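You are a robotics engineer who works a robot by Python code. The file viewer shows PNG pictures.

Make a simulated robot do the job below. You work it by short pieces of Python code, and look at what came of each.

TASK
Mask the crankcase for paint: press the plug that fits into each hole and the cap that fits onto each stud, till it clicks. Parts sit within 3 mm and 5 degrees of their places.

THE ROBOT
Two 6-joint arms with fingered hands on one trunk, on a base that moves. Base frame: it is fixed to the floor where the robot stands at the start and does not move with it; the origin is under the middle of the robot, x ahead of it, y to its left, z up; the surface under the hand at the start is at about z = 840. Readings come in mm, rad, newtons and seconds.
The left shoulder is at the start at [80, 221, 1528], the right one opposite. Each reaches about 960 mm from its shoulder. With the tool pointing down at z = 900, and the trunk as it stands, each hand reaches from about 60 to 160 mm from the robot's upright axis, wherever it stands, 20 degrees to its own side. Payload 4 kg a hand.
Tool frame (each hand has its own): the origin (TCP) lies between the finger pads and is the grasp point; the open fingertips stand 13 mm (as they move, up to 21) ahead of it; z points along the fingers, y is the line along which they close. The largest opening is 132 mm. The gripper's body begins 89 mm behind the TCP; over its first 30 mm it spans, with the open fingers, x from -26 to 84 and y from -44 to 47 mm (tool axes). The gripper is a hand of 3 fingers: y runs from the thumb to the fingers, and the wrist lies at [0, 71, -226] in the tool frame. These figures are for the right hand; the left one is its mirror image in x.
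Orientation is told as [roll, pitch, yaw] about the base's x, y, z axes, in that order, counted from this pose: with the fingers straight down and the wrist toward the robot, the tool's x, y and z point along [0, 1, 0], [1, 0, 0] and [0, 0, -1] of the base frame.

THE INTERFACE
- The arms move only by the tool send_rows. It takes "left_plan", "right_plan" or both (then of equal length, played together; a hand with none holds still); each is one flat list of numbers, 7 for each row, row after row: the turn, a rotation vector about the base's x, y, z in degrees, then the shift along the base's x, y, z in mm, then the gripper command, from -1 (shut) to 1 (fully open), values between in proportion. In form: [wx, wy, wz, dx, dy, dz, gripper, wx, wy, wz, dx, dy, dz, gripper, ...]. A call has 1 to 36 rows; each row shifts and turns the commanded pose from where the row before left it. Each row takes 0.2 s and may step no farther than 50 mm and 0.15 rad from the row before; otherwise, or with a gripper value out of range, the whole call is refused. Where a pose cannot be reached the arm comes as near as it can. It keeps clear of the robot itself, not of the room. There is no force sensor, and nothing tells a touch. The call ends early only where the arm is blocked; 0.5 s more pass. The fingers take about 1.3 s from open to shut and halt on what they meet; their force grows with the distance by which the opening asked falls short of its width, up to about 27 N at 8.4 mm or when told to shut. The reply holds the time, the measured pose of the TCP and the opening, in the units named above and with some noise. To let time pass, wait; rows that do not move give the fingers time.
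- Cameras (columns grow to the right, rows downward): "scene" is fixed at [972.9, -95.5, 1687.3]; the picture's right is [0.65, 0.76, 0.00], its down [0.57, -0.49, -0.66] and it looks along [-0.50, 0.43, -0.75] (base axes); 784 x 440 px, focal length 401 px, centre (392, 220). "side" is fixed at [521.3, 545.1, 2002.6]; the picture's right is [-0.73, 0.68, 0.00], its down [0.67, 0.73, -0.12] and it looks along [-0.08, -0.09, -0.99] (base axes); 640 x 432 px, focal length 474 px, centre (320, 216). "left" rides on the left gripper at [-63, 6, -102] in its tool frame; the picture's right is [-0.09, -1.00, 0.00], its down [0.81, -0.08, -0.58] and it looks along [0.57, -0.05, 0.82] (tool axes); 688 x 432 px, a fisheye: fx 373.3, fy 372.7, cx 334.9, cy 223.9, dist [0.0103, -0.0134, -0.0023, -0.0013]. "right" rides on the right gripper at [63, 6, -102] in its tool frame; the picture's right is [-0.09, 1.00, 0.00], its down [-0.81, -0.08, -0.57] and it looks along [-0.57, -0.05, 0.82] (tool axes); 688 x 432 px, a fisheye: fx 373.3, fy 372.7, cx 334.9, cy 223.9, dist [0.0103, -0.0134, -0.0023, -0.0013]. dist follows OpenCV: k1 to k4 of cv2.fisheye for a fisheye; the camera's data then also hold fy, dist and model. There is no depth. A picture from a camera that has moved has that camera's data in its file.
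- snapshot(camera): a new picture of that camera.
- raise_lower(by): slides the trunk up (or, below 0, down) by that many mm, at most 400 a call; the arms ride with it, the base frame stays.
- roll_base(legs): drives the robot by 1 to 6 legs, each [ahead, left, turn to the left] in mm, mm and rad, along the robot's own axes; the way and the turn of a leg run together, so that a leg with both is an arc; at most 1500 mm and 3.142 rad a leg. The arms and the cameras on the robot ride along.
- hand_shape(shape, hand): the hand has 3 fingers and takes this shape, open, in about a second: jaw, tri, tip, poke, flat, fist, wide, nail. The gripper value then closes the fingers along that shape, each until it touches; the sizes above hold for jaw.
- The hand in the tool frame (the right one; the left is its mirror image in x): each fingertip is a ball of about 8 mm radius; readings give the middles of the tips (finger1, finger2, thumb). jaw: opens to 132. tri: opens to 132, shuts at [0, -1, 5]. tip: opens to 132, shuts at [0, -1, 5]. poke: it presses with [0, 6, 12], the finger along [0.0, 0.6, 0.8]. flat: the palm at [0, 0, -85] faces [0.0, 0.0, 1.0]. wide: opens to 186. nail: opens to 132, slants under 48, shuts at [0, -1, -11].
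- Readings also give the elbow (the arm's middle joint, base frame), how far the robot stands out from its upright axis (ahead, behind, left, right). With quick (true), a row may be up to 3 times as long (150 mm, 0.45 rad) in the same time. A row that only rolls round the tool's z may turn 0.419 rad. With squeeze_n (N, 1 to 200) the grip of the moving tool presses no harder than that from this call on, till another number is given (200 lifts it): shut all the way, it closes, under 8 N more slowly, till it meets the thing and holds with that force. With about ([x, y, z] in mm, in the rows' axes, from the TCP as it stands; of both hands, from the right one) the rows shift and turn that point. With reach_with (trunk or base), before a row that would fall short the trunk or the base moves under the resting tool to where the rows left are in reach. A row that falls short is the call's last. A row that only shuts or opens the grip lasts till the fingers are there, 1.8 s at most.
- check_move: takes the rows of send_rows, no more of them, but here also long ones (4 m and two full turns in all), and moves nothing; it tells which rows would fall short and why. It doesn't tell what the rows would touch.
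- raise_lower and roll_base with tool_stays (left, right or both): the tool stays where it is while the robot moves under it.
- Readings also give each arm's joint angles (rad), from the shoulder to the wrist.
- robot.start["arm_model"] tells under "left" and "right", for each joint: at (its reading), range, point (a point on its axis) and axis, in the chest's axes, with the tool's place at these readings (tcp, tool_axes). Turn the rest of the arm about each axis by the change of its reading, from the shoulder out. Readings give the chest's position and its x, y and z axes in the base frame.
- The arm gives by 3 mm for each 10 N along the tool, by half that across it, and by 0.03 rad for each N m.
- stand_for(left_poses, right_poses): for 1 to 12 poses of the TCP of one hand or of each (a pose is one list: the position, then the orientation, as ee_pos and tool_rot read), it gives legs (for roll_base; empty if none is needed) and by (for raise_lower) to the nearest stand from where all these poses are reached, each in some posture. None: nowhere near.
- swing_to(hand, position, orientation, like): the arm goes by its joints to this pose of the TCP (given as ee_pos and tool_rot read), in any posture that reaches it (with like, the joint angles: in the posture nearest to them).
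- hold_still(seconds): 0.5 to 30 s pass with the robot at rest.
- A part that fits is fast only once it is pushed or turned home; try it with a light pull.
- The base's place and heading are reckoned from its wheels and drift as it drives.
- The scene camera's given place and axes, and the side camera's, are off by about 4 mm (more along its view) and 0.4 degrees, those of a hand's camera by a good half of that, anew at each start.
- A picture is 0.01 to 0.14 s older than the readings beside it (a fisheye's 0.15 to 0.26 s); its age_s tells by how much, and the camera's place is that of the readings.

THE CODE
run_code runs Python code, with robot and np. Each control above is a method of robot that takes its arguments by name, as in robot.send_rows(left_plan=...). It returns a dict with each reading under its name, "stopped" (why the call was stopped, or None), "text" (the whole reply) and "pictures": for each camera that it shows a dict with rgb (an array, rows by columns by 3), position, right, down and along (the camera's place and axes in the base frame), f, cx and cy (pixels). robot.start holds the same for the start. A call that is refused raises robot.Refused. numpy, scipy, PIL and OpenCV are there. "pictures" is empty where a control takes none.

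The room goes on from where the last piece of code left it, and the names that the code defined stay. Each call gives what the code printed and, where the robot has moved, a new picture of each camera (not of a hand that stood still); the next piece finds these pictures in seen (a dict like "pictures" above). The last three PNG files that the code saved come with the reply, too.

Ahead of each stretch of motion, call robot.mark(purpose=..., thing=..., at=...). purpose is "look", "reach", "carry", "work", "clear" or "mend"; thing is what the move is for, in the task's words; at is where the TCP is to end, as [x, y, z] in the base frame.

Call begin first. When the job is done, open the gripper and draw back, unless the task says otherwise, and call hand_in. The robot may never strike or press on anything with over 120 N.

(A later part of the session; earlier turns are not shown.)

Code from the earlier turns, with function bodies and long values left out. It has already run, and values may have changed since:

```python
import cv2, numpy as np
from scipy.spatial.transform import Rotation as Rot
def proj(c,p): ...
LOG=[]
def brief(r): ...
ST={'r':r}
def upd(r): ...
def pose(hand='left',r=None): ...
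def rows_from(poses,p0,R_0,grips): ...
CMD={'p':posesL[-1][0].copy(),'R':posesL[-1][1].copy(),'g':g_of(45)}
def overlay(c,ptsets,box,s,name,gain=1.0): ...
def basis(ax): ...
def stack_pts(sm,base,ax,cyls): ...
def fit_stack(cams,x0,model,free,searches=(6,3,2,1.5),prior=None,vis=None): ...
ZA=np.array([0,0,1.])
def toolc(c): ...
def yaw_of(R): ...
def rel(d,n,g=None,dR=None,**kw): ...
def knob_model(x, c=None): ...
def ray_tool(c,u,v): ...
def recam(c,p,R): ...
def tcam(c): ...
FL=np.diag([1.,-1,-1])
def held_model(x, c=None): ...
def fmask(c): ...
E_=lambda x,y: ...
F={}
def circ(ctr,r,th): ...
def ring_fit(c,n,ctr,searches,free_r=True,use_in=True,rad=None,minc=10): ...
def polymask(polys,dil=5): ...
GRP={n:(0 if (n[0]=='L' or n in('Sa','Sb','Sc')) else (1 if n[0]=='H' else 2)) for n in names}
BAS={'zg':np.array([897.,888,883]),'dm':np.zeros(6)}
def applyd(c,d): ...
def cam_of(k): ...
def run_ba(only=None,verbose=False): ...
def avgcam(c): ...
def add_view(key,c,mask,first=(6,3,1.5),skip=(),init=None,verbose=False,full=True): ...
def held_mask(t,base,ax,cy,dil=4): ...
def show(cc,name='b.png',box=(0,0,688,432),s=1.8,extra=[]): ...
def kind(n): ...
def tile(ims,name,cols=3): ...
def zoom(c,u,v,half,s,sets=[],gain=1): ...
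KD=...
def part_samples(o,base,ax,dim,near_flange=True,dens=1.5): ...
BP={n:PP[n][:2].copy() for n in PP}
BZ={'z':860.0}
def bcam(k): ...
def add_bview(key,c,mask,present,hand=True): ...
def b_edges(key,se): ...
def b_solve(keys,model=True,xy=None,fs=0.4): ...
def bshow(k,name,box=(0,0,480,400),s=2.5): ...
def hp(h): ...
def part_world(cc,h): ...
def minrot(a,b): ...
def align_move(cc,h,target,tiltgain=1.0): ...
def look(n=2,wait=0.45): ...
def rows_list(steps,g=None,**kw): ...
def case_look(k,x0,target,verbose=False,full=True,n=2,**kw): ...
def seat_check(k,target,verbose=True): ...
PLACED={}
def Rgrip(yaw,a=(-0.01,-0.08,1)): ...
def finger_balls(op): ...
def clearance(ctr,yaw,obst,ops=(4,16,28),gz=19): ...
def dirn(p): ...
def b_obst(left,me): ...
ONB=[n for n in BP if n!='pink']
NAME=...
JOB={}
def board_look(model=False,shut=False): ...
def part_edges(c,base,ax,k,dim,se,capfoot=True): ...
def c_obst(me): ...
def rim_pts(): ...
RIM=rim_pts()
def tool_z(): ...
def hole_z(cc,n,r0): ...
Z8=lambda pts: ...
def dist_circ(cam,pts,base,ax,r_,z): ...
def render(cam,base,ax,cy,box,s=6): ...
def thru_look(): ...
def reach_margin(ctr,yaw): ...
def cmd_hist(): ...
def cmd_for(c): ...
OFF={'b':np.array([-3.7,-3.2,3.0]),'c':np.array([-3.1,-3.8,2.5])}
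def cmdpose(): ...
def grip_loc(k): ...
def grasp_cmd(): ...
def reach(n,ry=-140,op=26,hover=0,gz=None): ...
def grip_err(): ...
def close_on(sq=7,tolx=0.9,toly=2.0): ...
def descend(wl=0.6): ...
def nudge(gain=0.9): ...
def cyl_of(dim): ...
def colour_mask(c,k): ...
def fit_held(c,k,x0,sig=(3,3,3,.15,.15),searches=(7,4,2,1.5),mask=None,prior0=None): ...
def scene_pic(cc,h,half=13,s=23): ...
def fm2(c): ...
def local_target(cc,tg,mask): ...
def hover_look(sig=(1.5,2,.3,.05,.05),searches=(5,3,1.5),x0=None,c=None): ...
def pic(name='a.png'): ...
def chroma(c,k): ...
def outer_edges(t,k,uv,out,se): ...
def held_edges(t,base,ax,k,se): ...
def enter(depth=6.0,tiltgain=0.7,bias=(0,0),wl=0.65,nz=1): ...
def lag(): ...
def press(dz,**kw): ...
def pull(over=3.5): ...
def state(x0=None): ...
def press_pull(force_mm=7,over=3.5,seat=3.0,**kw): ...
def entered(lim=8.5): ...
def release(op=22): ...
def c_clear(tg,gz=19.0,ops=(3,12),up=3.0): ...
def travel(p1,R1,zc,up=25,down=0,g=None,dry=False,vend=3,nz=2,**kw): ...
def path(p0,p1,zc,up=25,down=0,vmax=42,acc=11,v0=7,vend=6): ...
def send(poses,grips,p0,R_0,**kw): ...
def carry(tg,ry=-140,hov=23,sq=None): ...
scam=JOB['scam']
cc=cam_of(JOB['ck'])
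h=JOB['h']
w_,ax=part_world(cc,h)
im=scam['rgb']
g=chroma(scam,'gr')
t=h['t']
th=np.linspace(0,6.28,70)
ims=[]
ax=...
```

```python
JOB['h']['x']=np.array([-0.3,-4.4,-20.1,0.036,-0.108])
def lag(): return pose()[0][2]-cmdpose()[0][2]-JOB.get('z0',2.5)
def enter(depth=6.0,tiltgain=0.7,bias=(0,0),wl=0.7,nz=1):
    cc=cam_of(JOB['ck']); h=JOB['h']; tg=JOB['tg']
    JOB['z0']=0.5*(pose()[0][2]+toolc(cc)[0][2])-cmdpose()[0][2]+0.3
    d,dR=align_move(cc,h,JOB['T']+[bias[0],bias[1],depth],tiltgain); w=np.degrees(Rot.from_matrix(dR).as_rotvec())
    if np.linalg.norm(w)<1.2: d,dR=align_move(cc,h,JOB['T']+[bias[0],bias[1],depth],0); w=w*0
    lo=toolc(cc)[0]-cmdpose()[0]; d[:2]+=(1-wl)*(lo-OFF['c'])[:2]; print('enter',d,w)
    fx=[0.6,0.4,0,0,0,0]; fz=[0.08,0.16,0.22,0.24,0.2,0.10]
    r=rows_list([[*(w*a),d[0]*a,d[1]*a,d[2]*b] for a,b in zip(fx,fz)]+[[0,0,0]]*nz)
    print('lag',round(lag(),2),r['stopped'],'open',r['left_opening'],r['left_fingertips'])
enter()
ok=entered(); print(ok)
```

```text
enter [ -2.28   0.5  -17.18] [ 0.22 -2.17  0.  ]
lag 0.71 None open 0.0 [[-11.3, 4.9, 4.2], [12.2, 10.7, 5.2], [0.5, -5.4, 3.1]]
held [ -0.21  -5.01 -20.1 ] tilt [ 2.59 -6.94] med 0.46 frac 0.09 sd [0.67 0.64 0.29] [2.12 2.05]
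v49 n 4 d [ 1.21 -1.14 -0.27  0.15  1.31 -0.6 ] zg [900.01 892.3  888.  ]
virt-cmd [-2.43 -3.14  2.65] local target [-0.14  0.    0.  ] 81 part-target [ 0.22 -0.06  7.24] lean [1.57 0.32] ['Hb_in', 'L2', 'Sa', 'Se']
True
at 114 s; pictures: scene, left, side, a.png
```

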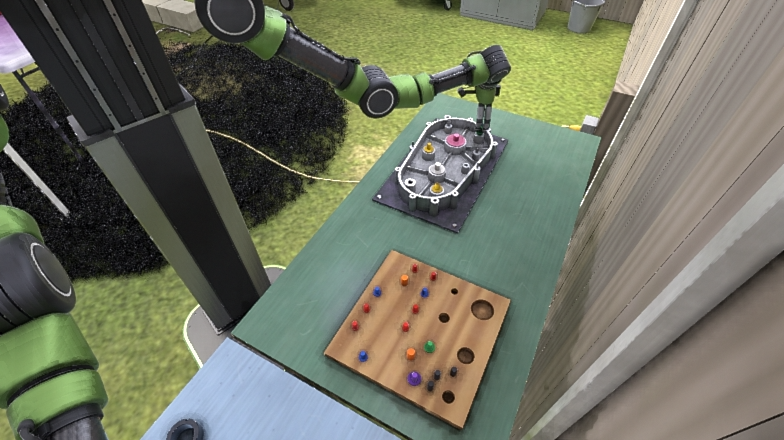

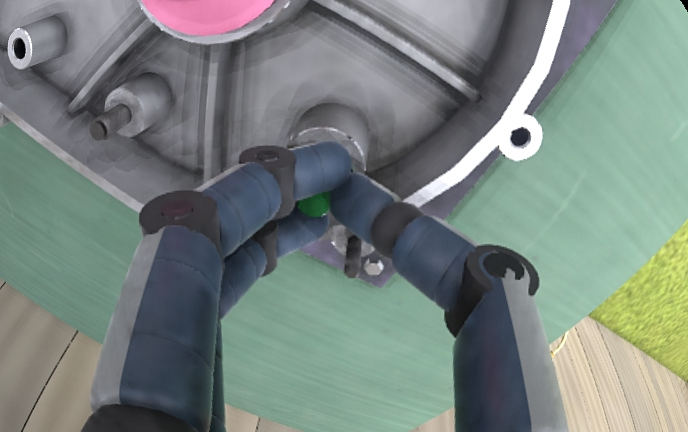

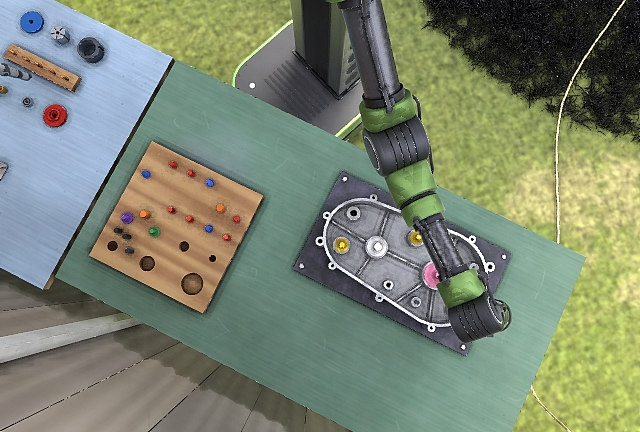

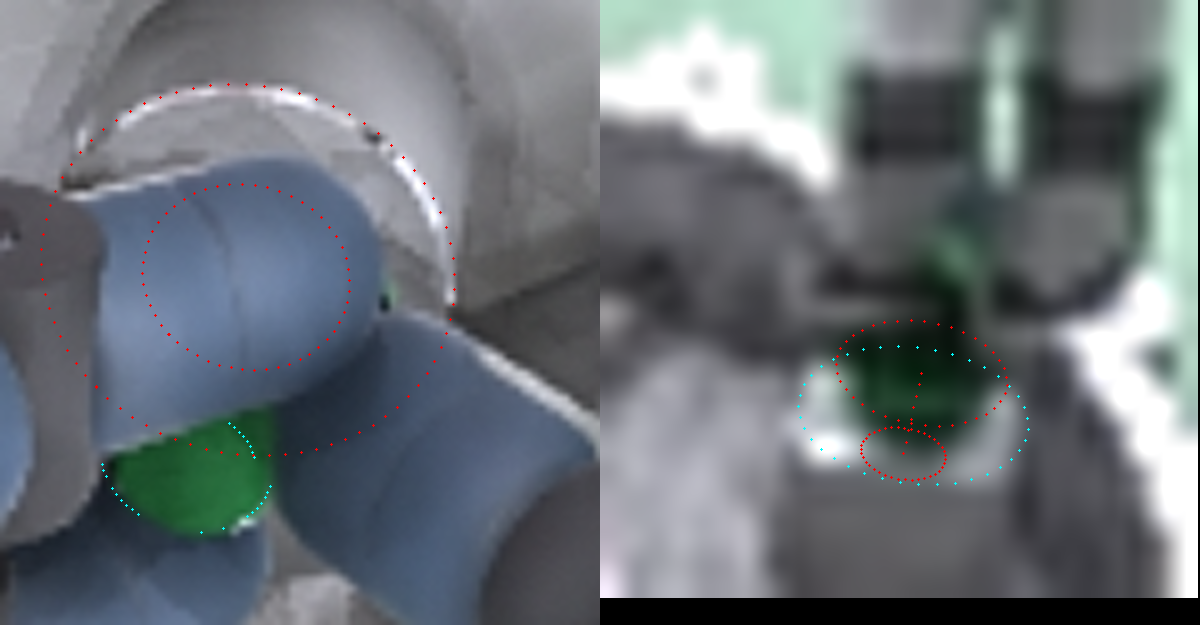

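```python
press_pull(force_mm=6,over=3.0);
```

```text
press: z 911.1 lag 1.94 None open 0.0 [[-11.3, 4.9, 4.2], [12.4, 9.6, 5.0], [-0.5, -4.7, 3.8]]
v50 n 4 d [ 1.36 -1.48  1.1   0.88  1.05 -0.77] zg [900.01 892.3  888.  ]
   to go was 4.2, hand moved [-0.41  0.   -7.11]
pull: rose 1.1 of 3.0 None [[-11.3, 4.9, 4.2], [12.4, 9.6, 5.0], [0.1, -4.1, 3.5]]
v51 n 4 d [ 0.72 -1.62  0.04  0.18  1.6  -0.83] zg [900.01 892.3  888.  ]
   hand moved [-0.16  0.16  0.39]
at 116 s; pictures: scene, left, side, c.png
```

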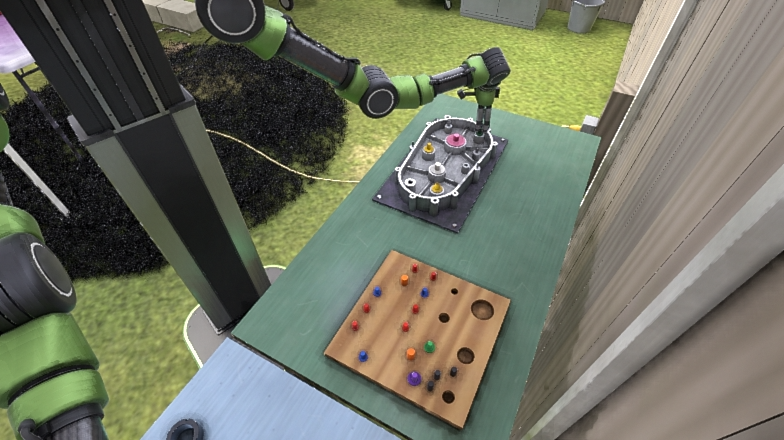

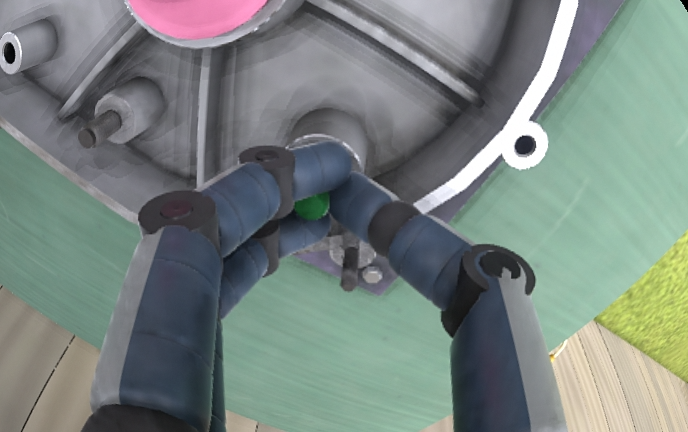

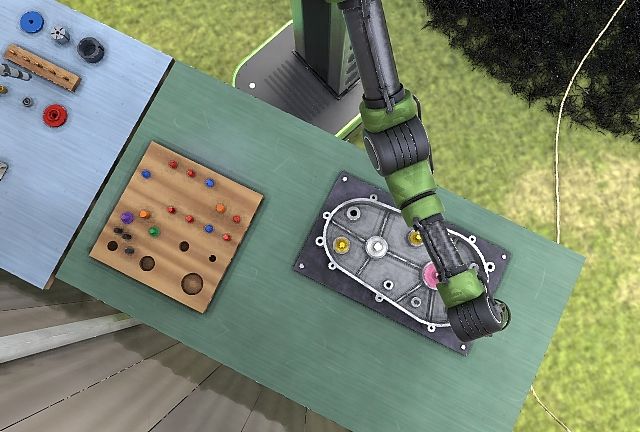

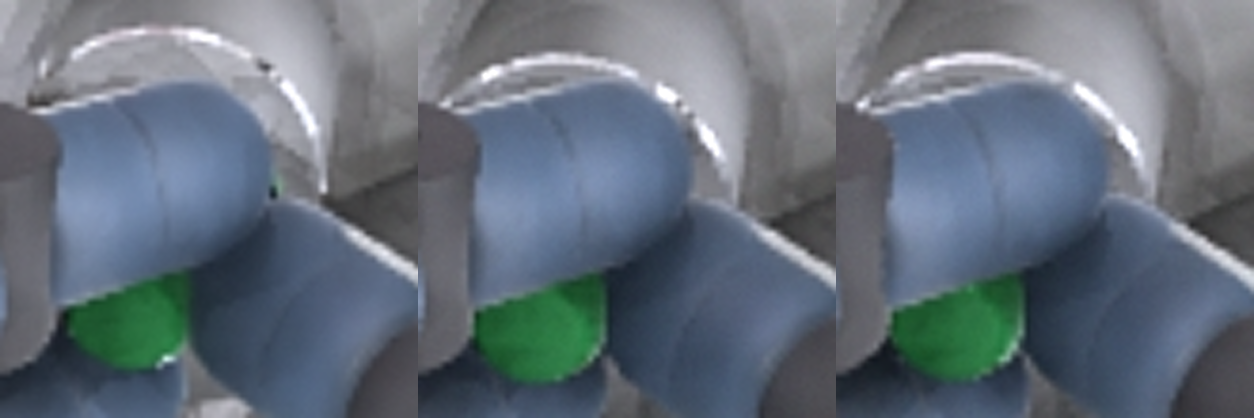

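```python
pb,cb=tool_z()
r=rows_list([[0,0,1.3],[0,0,1.2],[0,0,0]]); JOB['zq']=pose()[0][2]
pd,cd=tool_z(); print('by picture',pd-pb,'lag',lag(),'virt-cmd',pd-cmdpose()[0],ST['r']['left_fingertips'])
tile([zoom(c_,335,175,55,5,gain=1.3) for c_ in (cb,cd)],'c.png',2)
```

```text
v52 n 4 d [ 0.71 -1.62  0.04  0.19  1.57 -0.81] zg [900.01 892.3  888.  ]
v53 n 4 d [ 1.54 -1.64 -0.56  0.22  1.14 -1.34] zg [900.01 892.3  888.  ]
by picture [-0.    0.06  0.53] lag -3.5000000000000453 virt-cmd [-3.01 -2.93 -1.44] [[-12.0, 5.7, 4.3], [12.4, 9.6, 5.0], [0.1, -4.1, 3.5]]
at 117 s; pictures: scene, side, c.png
```

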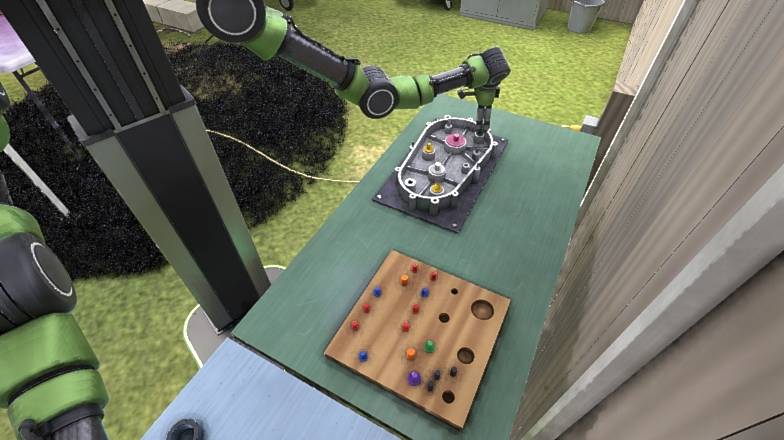

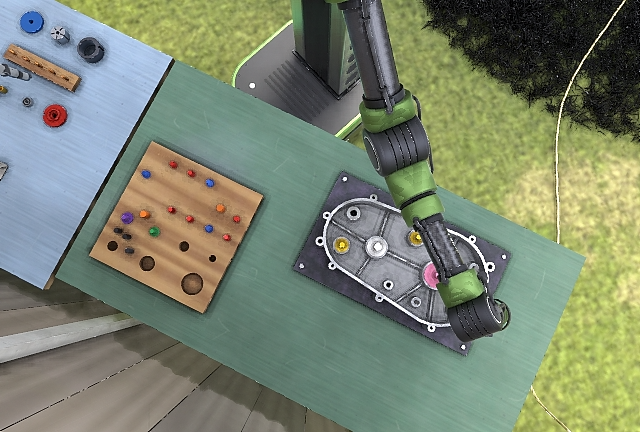

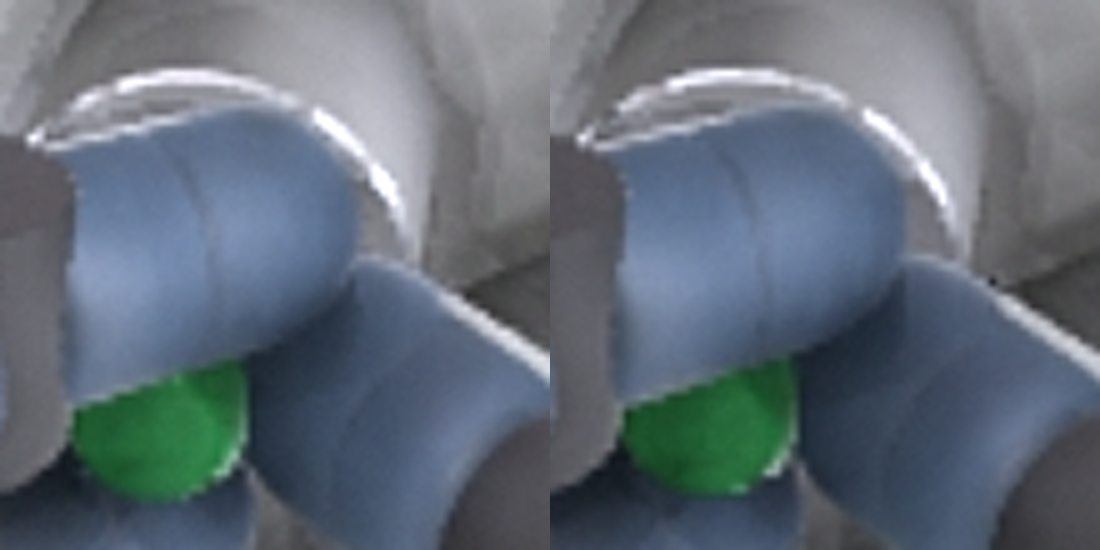

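```python
release(16)
def grip_loc(k):
    yb={'or':-2.0}.get(k,-3.0); gz={'or':22.5,'blk':22.5}.get(k,19.0)
    return np.array([0.4,yb+0.08*(gz-9),-gz])
OFF['b']=np.array([-3.6,-2.9,2.2])
def b_clear(n,ops=(3,12,22),gz=19): print(n,[(ry,)+tuple(map(str,clearance([*BP[n],BZ['z']],dirn(BP[n])+ry,b_obst(ONB,n),ops=ops,gz=gz))) for ry in (-160,-150,-140,-130,-120)])
b_clear('gr2',gz=21)
reach('gr2',-158,op=21,gz=21)
h=close_on(3.5)
```

```text
sprang up 2.1 open 16.1
v54 n 5 d [ 1.26 -1.23  0.7   1.52  1.82 -1.1 ] zg [900.04 892.33 888.02]
seated gr Hg1 offset [-1.23 -0.63  5.07] lean [0.57 0.59] med 0.41 103 191
gr2 [(-160, '7.5', 'or2'), (-150, '4.1', 'or2'), (-140, '2.0', 'or2'), (-130, '1.6', 'or2'), (-120, '2.8', 'or2')]
rows 28 reading-cmd [-2.72 -3.38  1.26] None
b55 d [-1.53  0.07  0.72  4.06 -1.03 -1.51] med 0.22 ['red3', 'red4', 'red6', 'or2', 'blk2', 'blk3', 'gr2', 'pur'] part in hand frame [  0.76  -1.92 -20.08]
virt-cmd [-3.79 -2.71  1.29]
grip error [0.36 0.12 0.92]
t 125.1 stopped None L [757.5, 202.2, 879.1] [-0.008, -0.086, -2.748] open 1.8 tips [[-11.5, 7.3, 4.9], [11.8, 9.6, 5.0], [-0.1, -9.9, 4.0]]
held [  1.45  -0.77 -20.09] tilt [-0.17 -3.18] med 0.42 frac 0.30 sd [0.33 0.23 0.2 ] [0.99 0.84]
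at 125 s; pictures: scene, left, side, b.png, a.png
```

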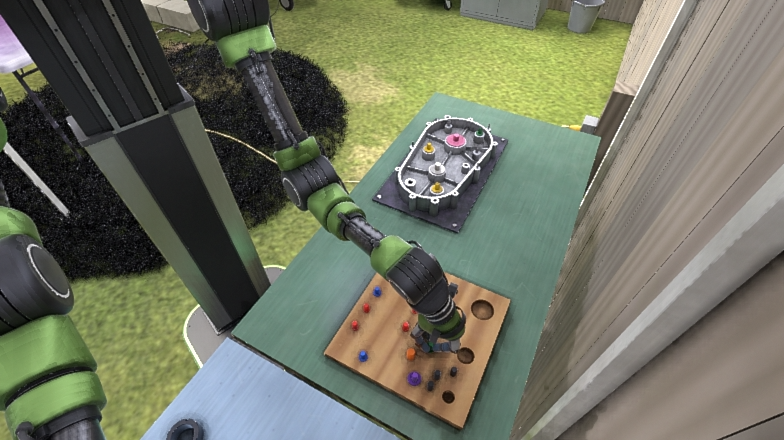

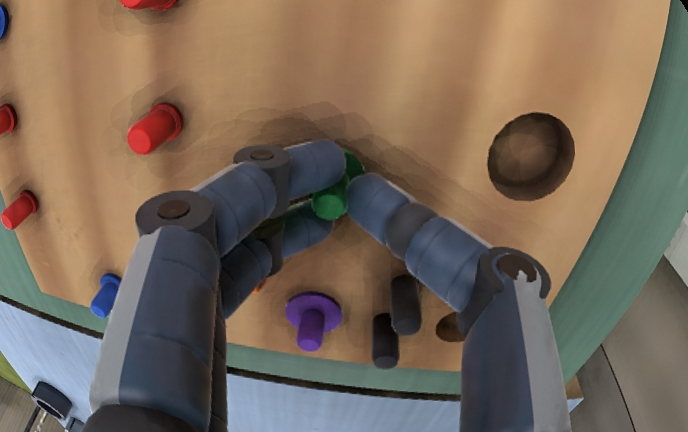

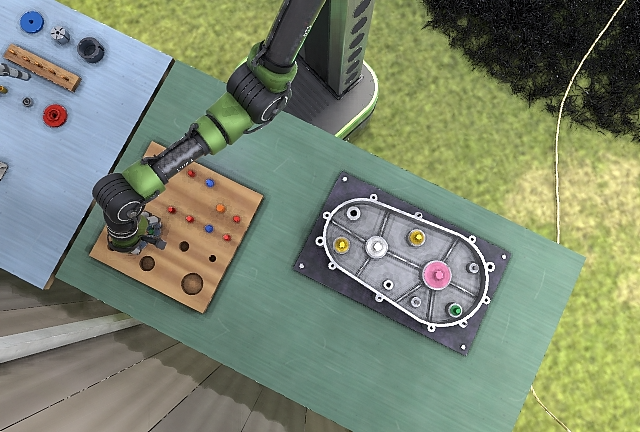

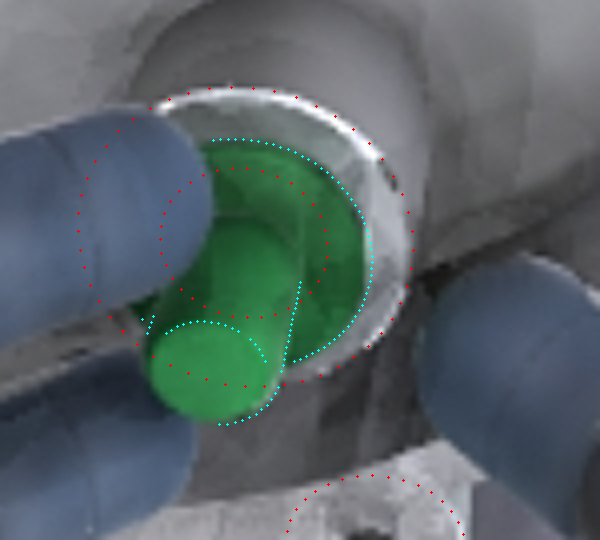

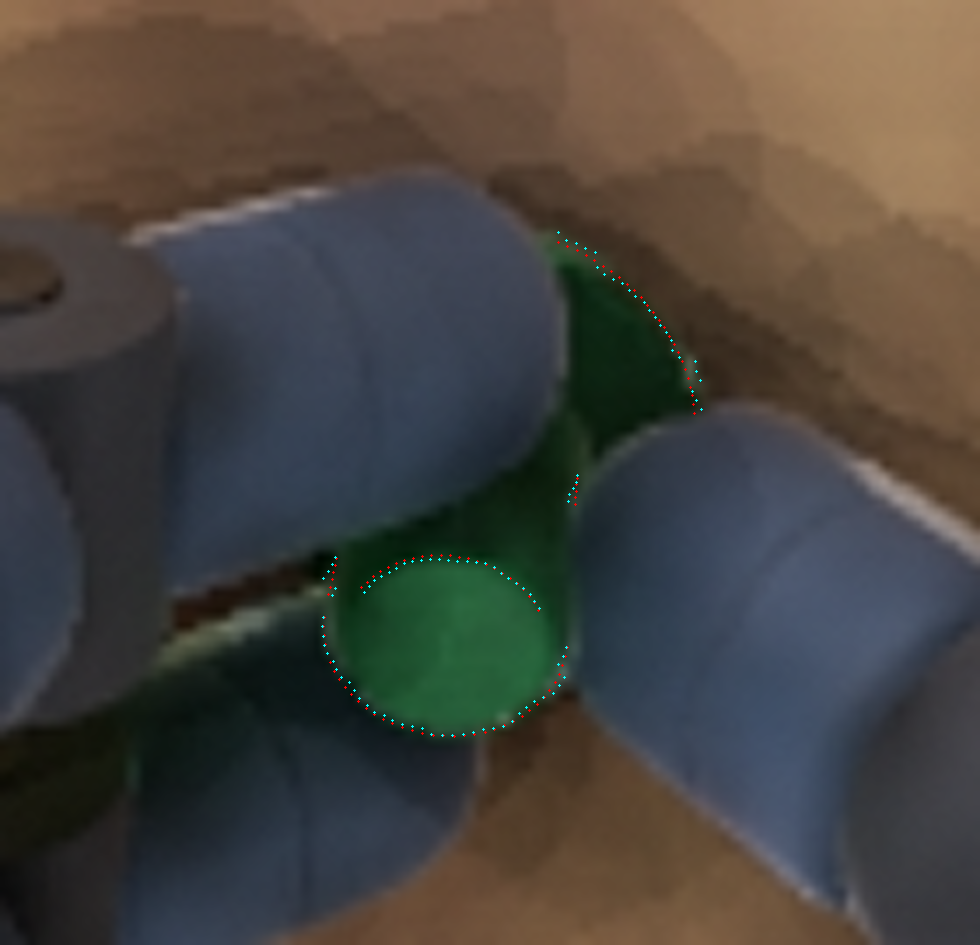

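```python
def grip_loc(k):
    yb={'or':-1.5}.get(k,-2.1); gz={'or':22.5,'blk':22.5}.get(k,19.0)
    return np.array([0.6,yb+0.08*(gz-9),-gz])
OFF['c']=np.array([-3.2,-3.8,2.2])
carry('Hg2',-158); cc,h=hover_look(sig=(1.5,2,.3,.035,.035)); pic()
```

```text
rows 23 reading-cmd [-2.96 -3.47  1.2 ] None
t 129.8 stopped None L [372.0, 496.6, 934.2] [-0.01, -0.074, -1.797] open 1.3 tips [[-12.1, 5.1, 5.0], [11.8, 9.6, 5.0], [-0.1, -9.9, 4.0]]
held [  1.27  -0.64 -20.1 ] tilt [ 0.12 -3.69] med 0.23 frac 0.25 sd [0.37 0.31 0.29] [1. 1.]
v56 n 5 d [-0.13 -1.12  0.39  1.8  -0.21 -0.77] zg [900.06 892.34 888.03]
virt-cmd [-3.9  -4.22  1.25] local target [0.17 0.04 0.  ] 115 part-target [-0.99 -0.33 22.06] lean [0.83 0.16] ['Hwhite', 'Hb_in', 'L4', 'L5', 'L7']
at 130 s; pictures: scene, left, side, a.png
```

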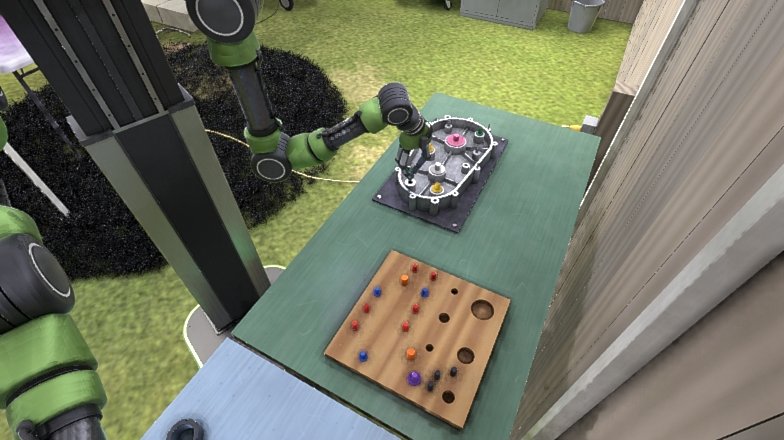

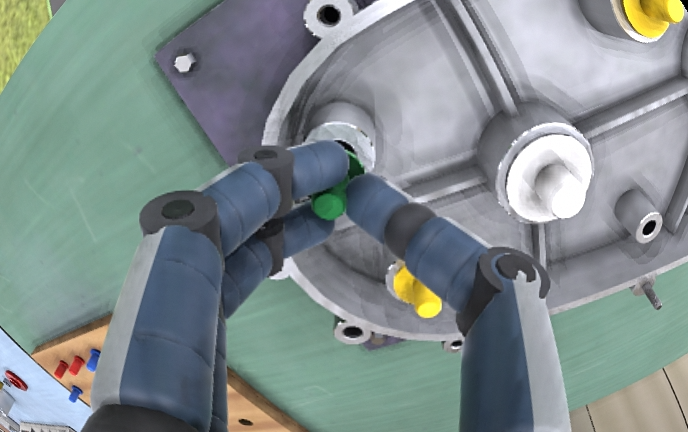

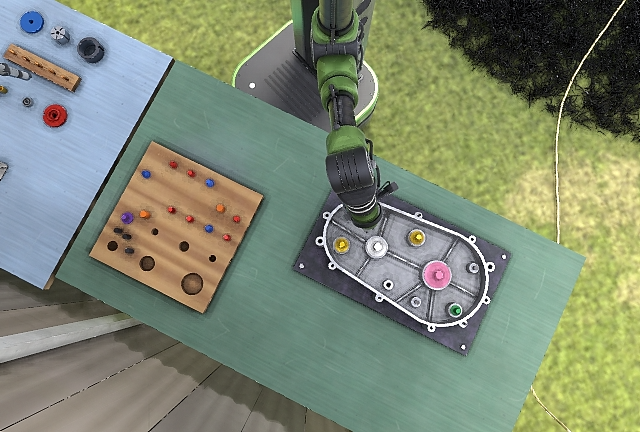

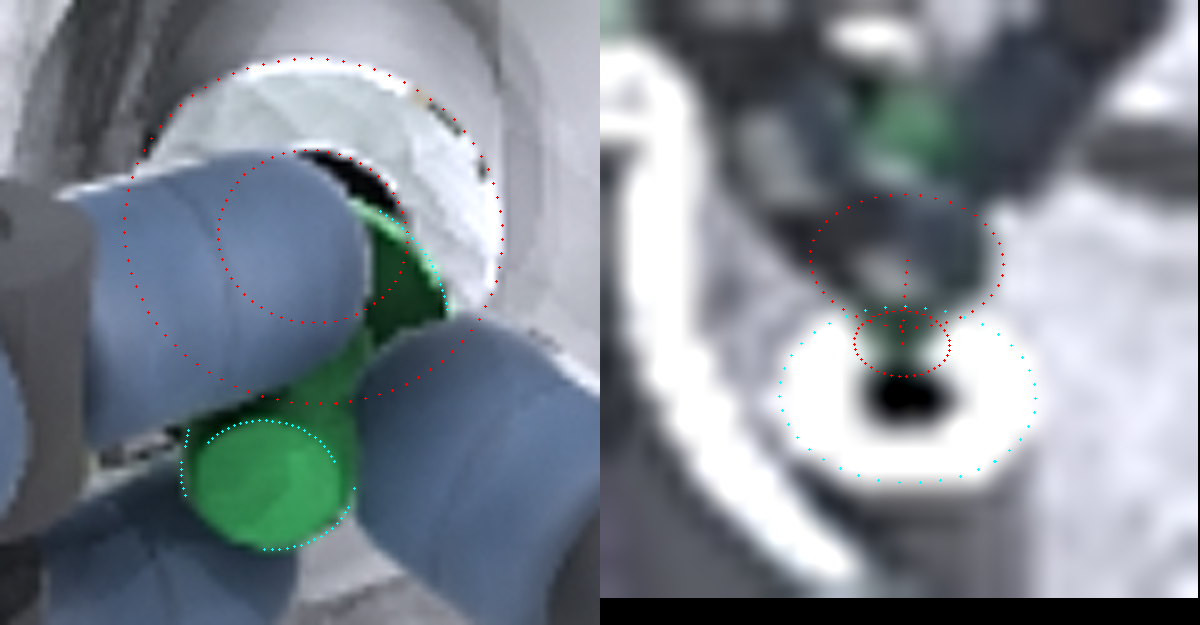

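```python
def press_pull(force_mm=6.5,over=3.8,seat=3.0,sq=6):
    cc=cam_of(JOB['ck']); w,ax=part_world(cc,JOB['h']); pa=toolc(cc)[0]; left=w[2]-JOB['T'][2]-seat
    z0=min(pa[2]-cmdpose()[0][2],2.9); l0=pa[2]-cmdpose()[0][2]-z0
    robot.mark(purpose="work",thing=NAME[JOB['k']],at=np.round(pose()[0]-[0,0,left],0).tolist())
    dz=left+force_mm-l0; n=max(2,int(np.ceil(dz/3.2))); r=rows_list([[0,0,-dz/n]]*n+[[0,0,0]],squeeze_n=sq)
    pb,cb=tool_z(); lg=pb[2]-cmdpose()[0][2]-z0; JOB['zp']=pose()[0][2]
    print('PRESS to go was %.1f, hand moved'%left,pb-pa,'lag %.1f'%lg,r['stopped'],r['left_opening'],r['left_fingertips'])
    dz=lg+over; n=max(2,int(np.ceil(dz/4))); r=rows_list([[0,0,dz/n]]*n+[[0,0,0]]); JOB['zq']=pose()[0][2]
    pc,cq=tool_z(); print('PULL hand moved',pc-pb,'by reading %.1f'%(JOB['zq']-JOB['zp']),'lag %.1f'%(pc[2]-cmdpose()[0][2]-z0),r['stopped'],r['left_fingertips'])
    tile([zoom(c_,335,175,55,3.8,gain=1.3) for c_ in (cc,cb,cq)],'c.png',3)
    JOB['held']=(pc-pb)[2]<1.6 and (pb-pa)[2]<-(left-1.5)
    print('HELD' if JOB['held'] else 'CHECK')
    return JOB['held']
enter()
if entered(): press_pull()
```

```text
enter [  0.78   0.2  -16.06] [ 0. -0.  0.]
lag 0.13 None open 1.3 [[-12.1, 5.1, 5.0], [11.8, 9.6, 5.0], [-0.1, -9.9, 4.0]]
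held [  1.12  -0.35 -20.09] tilt [ 0.6 -4.9] med 0.21 frac 0.19 sd [0.39 0.41 0.29] [1.05 1.26]
v57 n 5 d [-0.17 -1.38  0.62  1.51 -0.11 -0.9 ] zg [900.05 892.34 888.02]
virt-cmd [-3.67 -5.42  2.53] local target [-0.09  0.16  0.  ] 73 part-target [ 0.25 -1.16  7.26] lean [ 0.94 -1.12] ['Hwhite', 'Hb_in', 'L5', 'L6', 'L7']
v58 n 5 d [-0.6  -1.26  1.04  0.76  0.13 -1.46] zg [900.05 892.34 888.02]
PRESS to go was 4.3, hand moved [ 0.53  1.4  -6.82] lag 3.9 None 0.0 [[-12.0, 5.2, 4.2], [12.4, 7.8, 4.8], [0.2, -7.4, 4.2]]
v59 n 5 d [ 0.09 -0.85 -0.15  0.59  0.09 -1.3 ] zg [900.05 892.34 888.02]
PULL hand moved [-0.02  0.53  0.93] by reading 2.2 lag -2.9 None [[-12.0, 5.2, 4.2], [12.4, 7.8, 4.8], [0.2, -7.4, 4.2]]
HELD
at 133 s; pictures: scene, left, side, a.png, c.png
```

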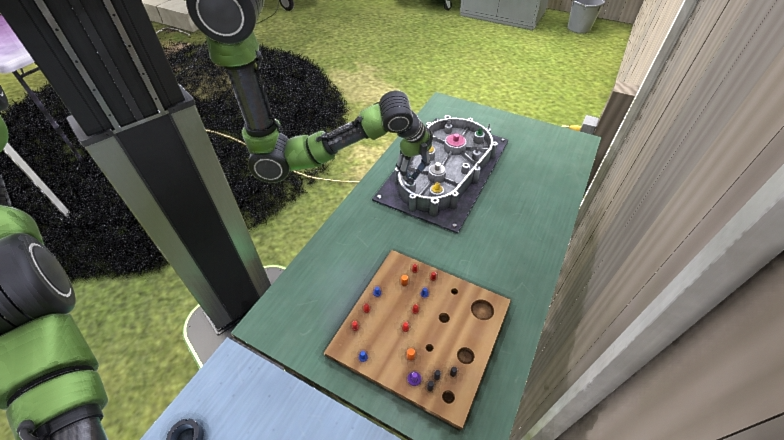

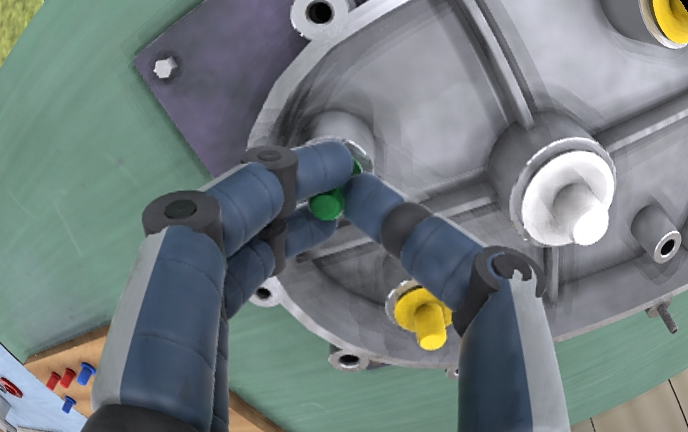

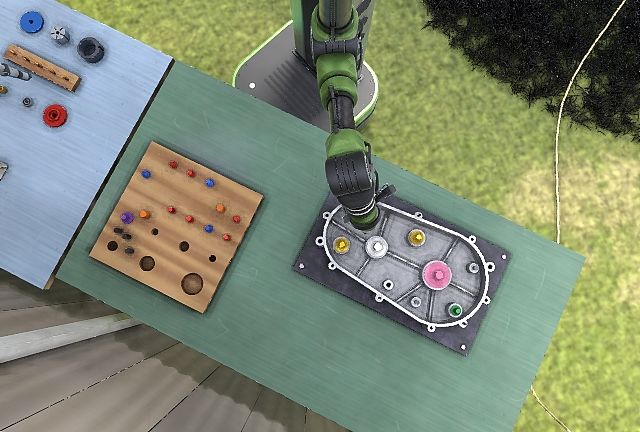

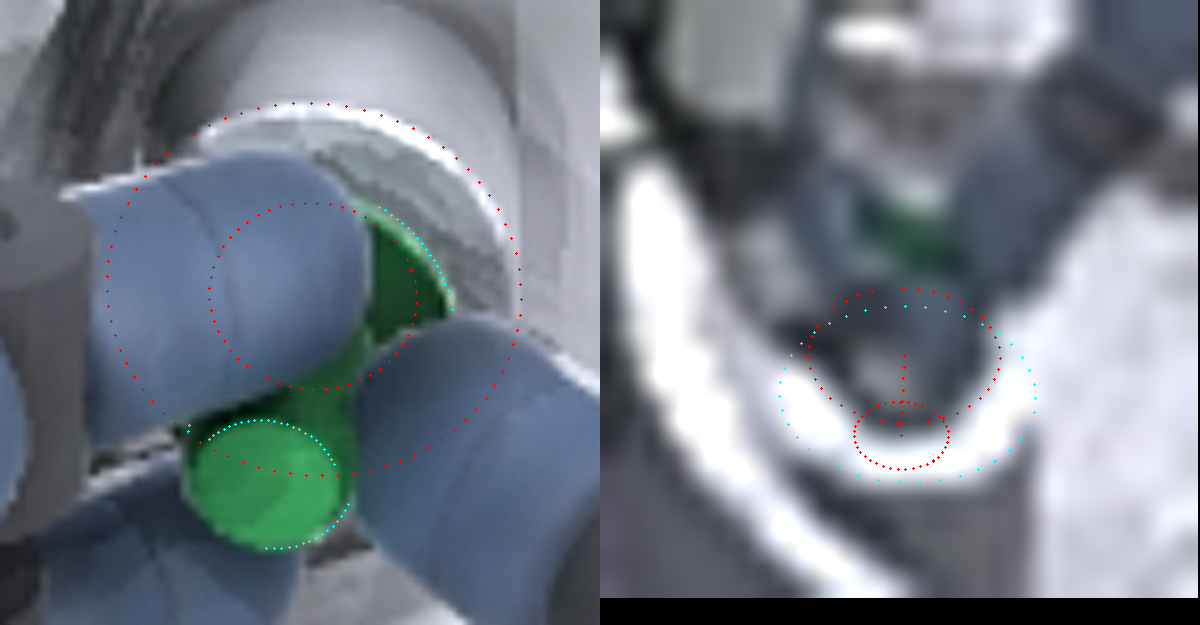

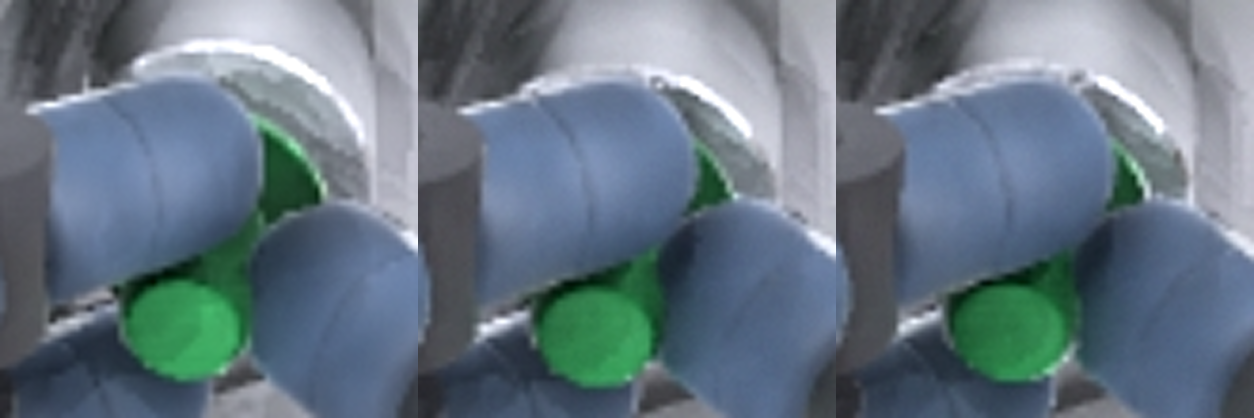

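```python
release(12)
def stud_model(x,c=None): return np.array([x[0],x[1],x[2]]),ZA,[(0.01,-1,0),(x[3],0,x[4])]
ims=[]; STUD={}
for n,ks in (('Sd',['v7','v9','v15','v25','v31']),('Se',['v11','v15','v18','v19','v48','v49']),('Sc',['v25','v26','v27','v31']),('Sb',['v39','v40','v41','v44']),('Sa',['v49','v54'])):
    cs=[]
    for k in ks:
        c=cam_of(k); c=dict(c); c['mask']=fm2(c); cs.append(c)
    best=None
    for h0 in (16,20,24):
        x,obs,e=fit_stack(cs,[*F[n],4 if GRP[n]==2 else 3,h0],stud_model,[0,1,3,4],searches=(4,2,1.5),vis=lambda sm,pts:sm[:,0]==1)
        if best is None or e<best[2]: best=(x,obs,e)
    x,obs,e=best; print(n,x[:2]-F[n][:2],x[2:],round(e,2)); STUD[n]=x
    for j in (0,-1):
        c=cs[j]; u,v=proj(c,F[n]+[0,0,10]); ims.append(zoom(c,u,v,32,4,[stack_pts(obs[j][1],*stud_model(x))[0]]))
tile(ims,'a.png',5)
```

```text
sprang up 1.3 open 13.6
v60 n 7 d [-0.64 -1.5   1.3   0.84 -1.1  -0.86] zg [900.03 892.35 888.01]
seated gr Hg2 offset [-0.85 -0.09  4.36] lean [ 1.01 -0.1 ] med 0.36 99 191
Sd [-0.06  0.22] [888.15   4.89  21.5 ] 0.21
Se [-0.16 -0.09] [887.87   4.89  19.74] 0.21
Sc [ 0.06 -0.1 ] [900.03   2.95  19.29] 0.16
Sb [0.81 0.85] [900.02   2.71  22.7 ] 0.18
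Sa [31.86 33.22] [900.02   4.83 -23.48] 0.21
at 135 s; pictures: scene, left, side, b.png, a.png
```

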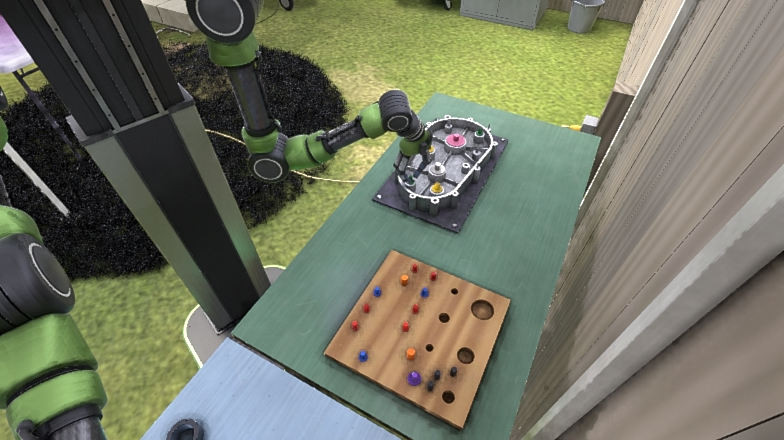

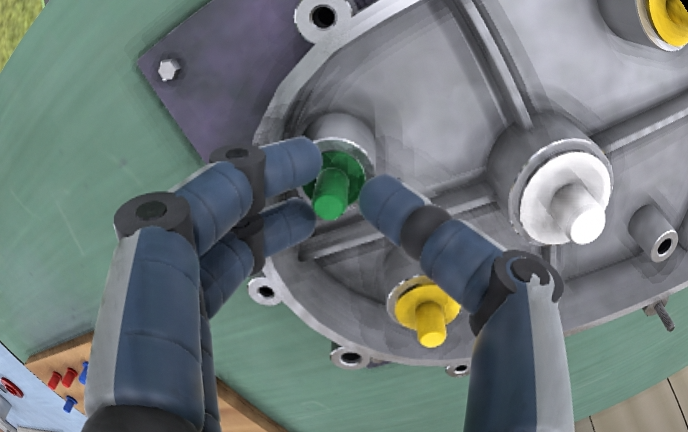

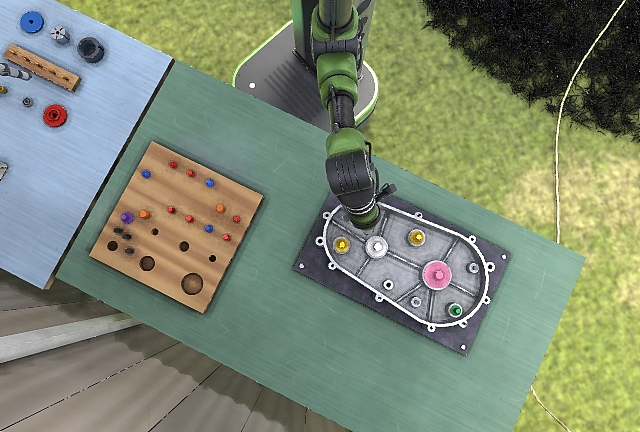

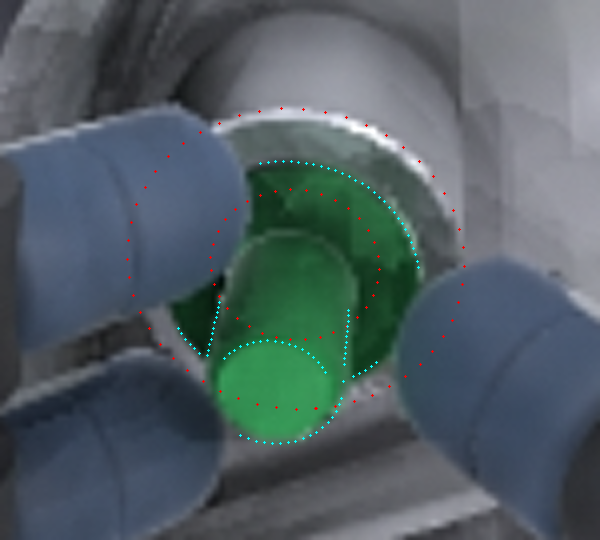

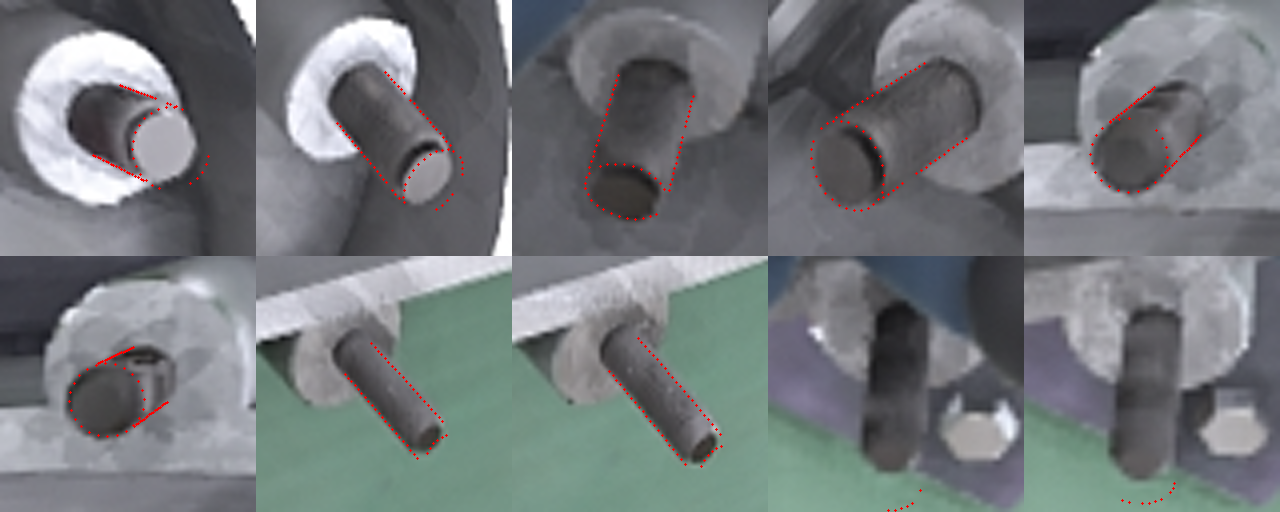

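```python
print('virt-cmd after release',toolc(cam_of('v60'))[0]-cmdpose()[0])
def c_obst(me,placed=None):
    placed=PLACED if placed is None else placed; o=[]
    for n in F:
        if n==me: continue
        if n in placed: k=placed[n]; o.append((n,*F[n][:2],KD[k][1],F[n][2]+3+KD[k][2]))
        elif n[0]=='S': o.append((n,*F[n][:2],5 if GRP[n]==2 else 3,F[n][2]+21))
        elif n[0]=='L': o.append((n,*F[n][:2],9,F[n][2]))
    for p in RIM: o.append(('rim',*p,3,BAS['zg'][0]))
    return o
ALL=dict(PLACED,Hb_in='blue',L1='blue',L5='blue',**{n:'red' for n in('L2','L3','L4','L6','L7','L8')},Sa='blk',Sb='blk',Sc='blk',Sd='or',Se='or')
def c_clear(tg,gz=19.0,ops=(3,14),placed=None): print(tg,gz,[(ry,)+tuple(map(str,clearance(F[tg]+[0,0,3],dirn(F[tg])+ry,c_obst(tg,placed),gz=gz,ops=ops))) for ry in (-160,-150,-140,-130,-120,-110)])
for t in ('Hb_in','L1','L5','L2','L3','L4','L6','L7','L8'): c_clear(t,19,placed=ALL)
for t in ('Sa','Sb','Sc','Se'): c_clear(t,23,ops=(3,18),placed=ALL)
for gz in (23,26): c_clear('Sd',gz,ops=(7,18),placed=ALL); c_clear('Sd',gz,ops=(7,18))
c_clear('L1')
for t in ('L1','Sd','L7','L8','L6','Sc','L2'): print(t,[(ry,float(reach_margin(F[t]+[0,0,3],dirn(F[t])+ry))) for ry in range(-160,-100,10)])
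for n in ONB: b_clear(n)
```

```text
virt-cmd after release [-4.7  -4.21  2.03]
Hb_in 19 [(-160, '8.9', 'rim'), (-150, '7.2', 'rim'), (-140, '5.7', 'rim'), (-130, '4.4', 'rim'), (-120, '2.7', 'rim'), (-110, '1.7', 'rim')]
L1 19 [(-160, '-1.2', 'Sd'), (-150, '-0.5', 'Sd'), (-140, '1.2', 'Sd'), (-130, '3.7', 'Sd'), (-120, '5.4', 'Sd'), (-110, '2.8', 'Sd')]
L5 19 [(-160, '5.7', 'rim'), (-150, '5.5', 'rim'), (-140, '4.6', 'rim'), (-130, '4.5', 'rim'), (-120, '4.5', 'rim'), (-110, '4.5', 'rim')]
L2 19 [(-160, '5.4', 'rim'), (-150, '5.4', 'rim'), (-140, '5.5', 'rim'), (-130, '5.7', 'rim'), (-120, '5.8', 'rim'), (-110, '5.9', 'rim')]
L3 19 [(-160, '5.8', 'rim'), (-150, '5.8', 'rim'), (-140, '5.8', 'rim'), (-130, '5.7', 'rim'), (-120, '5.7', 'rim'), (-110, '5.1', 'rim')]
L4 19 [(-160, '5.7', 'rim'), (-150, '5.7', 'rim'), (-140, '5.7', 'rim'), (-130, '5.5', 'rim'), (-120, '4.6', 'rim'), (-110, '4.5', 'rim')]
L6 19 [(-160, '4.6', 'rim'), (-150, '4.9', 'rim'), (-140, '4.9', 'rim'), (-130, '5.1', 'rim'), (-120, '5.0', 'rim'), (-110, '5.1', 'rim')]
L7 19 [(-160, '4.9', 'rim'), (-150, '4.5', 'rim'), (-140, '4.5', 'rim'), (-130, '4.5', 'rim'), (-120, '5.0', 'rim'), (-110, '5.7', 'rim')]
L8 19 [(-160, '5.8', 'rim'), (-150, '5.9', 'rim'), (-140, '6.0', 'rim'), (-130, '5.9', 'rim'), (-120, '5.8', 'rim'), (-110, '5.6', 'rim')]
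Sa 23 [(-160, '3.9', 'Hg1'), (-150, '2.3', 'Hg1'), (-140, '1.5', 'Hg1'), (-130, '1.7', 'Hg1'), (-120, '3.0', 'Hg1'), (-110, '5.2', 'Hg1')]
Sb 23 [(-160, '9.7', 'rim'), (-150, '9.7', 'rim'), (-140, '9.7', 'rim'), (-130, '8.9', 'rim'), (-120, '8.3', 'rim'), (-110, '8.3', 'rim')]
Sc 23 [(-160, '8.3', 'rim'), (-150, '8.3', 'rim'), (-140, '8.8', 'rim'), (-130, '9.7', 'rim'), (-120, '9.9', 'rim'), (-110, '9.8', 'rim')]
Se 23 [(-160, '6.2', 'L3'), (-150, '10.9', 'rim'), (-140, '9.6', 'rim'), (-130, '7.7', 'rim'), (-120, '6.2', 'rim'), (-110, '5.1', 'rim')]
Sd 23 [(-160, '-0.5', 'rim'), (-150, '-2.0', 'rim'), (-140, '-3.2', 'rim'), (-130, '-8.5', 'L1'), (-120, '-9.5', 'L1'), (-110, '-9.5', 'L1')]
Sd 23 [(-160, '-0.5', 'rim'), (-150, '-2.0', 'rim'), (-140, '-3.2', 'rim'), (-130, '-3.5', 'rim'), (-120, '-3.5', 'rim'), (-110, '-3.6', 'rim')]
Sd 26 [(-160, '1.5', 'rim'), (-150, '0.3', 'rim'), (-140, '-2.7', 'L1'), (-130, '-8.4', 'L1'), (-120, '-9.2', 'L1'), (-110, '-9.1', 'L1')]
Sd 26 [(-160, '1.5', 'rim'), (-150, '0.3', 'rim'), (-140, '-0.4', 'rim'), (-130, '-0.6', 'rim'), (-120, '-0.6', 'rim'), (-110, '-0.6', 'rim')]
L1 19.0 [(-160, '4.2', 'Sd'), (-150, '5.2', 'Sd'), (-140, '5.5', 'rim'), (-130, '5.5', 'rim'), (-120, '5.5', 'rim'), (-110, '5.5', 'rim')]
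L1 [(-160, 0.22), (-150, 0.39), (-140, 0.46), (-130, 0.47), (-120, 0.39), (-110, 0.32)]
Sd [(-160, 0.22), (-150, 0.39), (-140, 0.51), (-130, 0.46), (-120, 0.39), (-110, 0.31)]
L7 [(-160, 0.19), (-150, 0.26), (-140, 0.27), (-130, 0.2), (-120, 0.12), (-110, 0.03)]
L8 [(-160, 0.2), (-150, 0.36), (-140, 0.41), (-130, 0.35), (-120, 0.28), (-110, 0.2)]
L6 [(-160, 0.18), (-150, 0.34), (-140, 0.28), (-130, 0.21), (-120, 0.13), (-110, 0.05)]
Sc [(-160, 0.18), (-150, 0.34), (-140, 0.3), (-130, 0.24), (-120, 0.16), (-110, 0.08)]
L2 [(-160, 0.25), (-150, 0.43), (-140, 0.54), (-130, 0.55), (-120, 0.53), (-110, 0.46)]
red1 [(-160, '1.3', 'red2'), (-150, '7.4', 'red2'), (-140, '6.6', 'or1'), (-130, '3.5', 'or1'), (-120, '1.6', 'or1')]
red2 [(-160, '10.0', 'red1'), (-150, '9.5', 'red1'), (-140, '10.6', 'red1'), (-130, '12.2', 'blue1'), (-120, '10.0', 'blue1')]
red3 [(-160, '24.2', 'red4'), (-150, '21.9', 'red4'), (-140, '19.2', 'red4'), (-130, '15.5', 'red4'), (-120, '12.1', 'red4')]
red4 [(-160, '24.8', 'red3'), (-150, '26.5', 'red3'), (-140, '28.4', 'red3'), (-130, '29.4', 'red3'), (-120, '24.5', 'red3')]
red5 [(-160, '23.8', 'blue2'), (-150, '24.4', 'red6'), (-140, '22.2', 'red6'), (-130, '19.4', 'red6'), (-120, '15.7', 'red6')]
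red6 [(-160, '22.9', 'red5'), (-150, '24.9', 'red5'), (-140, '26.6', 'red5'), (-130, '28.5', 'red5'), (-120, '29.9', 'red5')]
blue1 [(-160, '10.6', 'or1'), (-150, '9.9', 'or1'), (-140, '10.9', 'or1'), (-130, '13.4', 'or1'), (-120, '10.9', 'red3')]
blue2 [(-160, '24.9', 'red5'), (-150, '22.9', 'red5'), (-140, '20.5', 'red5'), (-130, '16.0', 'or1'), (-120, '10.6', 'or1')]
blue3 [(-160, '28.6', 'red6'), (-150, '30.4', 'red6'), (-140, '33.3', 'red6'), (-130, '34.4', 'or2'), (-120, '31.2', 'or2')]
or1 [(-160, '4.2', 'blue1'), (-150, '9.7', 'blue1'), (-140, '15.4', 'red2'), (-130, '13.3', 'red2'), (-120, '12.5', 'red1')]
or2 [(-160, '8.4', 'blk2'), (-150, '12.6', 'blk2'), (-140, '18.9', 'blk2'), (-130, '24.4', 'pur'), (-120, '22.7', 'pur')]
blk1 [(-160, '-5.2', 'blk2'), (-150, '-6.8', 'blk2'), (-140, '-6.2', 'blk2'), (-130, '-3.0', 'blk2'), (-120, '0.0', 'blk2')]
blk2 [(-160, '0.8', 'blk3'), (-150, '-0.8', 'blk3'), (-140, '-3.0', 'blk3'), (-130, '-7.9', 'blk1'), (-120, '-9.1', 'blk1')]
blk3 [(-160, '1.8', 'pur'), (-150, '1.4', 'pur'), (-140, '-1.3', 'pur'), (-130, '-2.8', 'pur'), (-120, '-2.5', 'pur')]
pur [(-160, '-9.1', 'blk3'), (-150, '-9.1', 'blk3'), (-140, '-6.9', 'blk3'), (-130, '-5.5', 'blk2'), (-120, '-8.7', 'blk2')]
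at 135 s; pictures: none, as the robot has not moved
```

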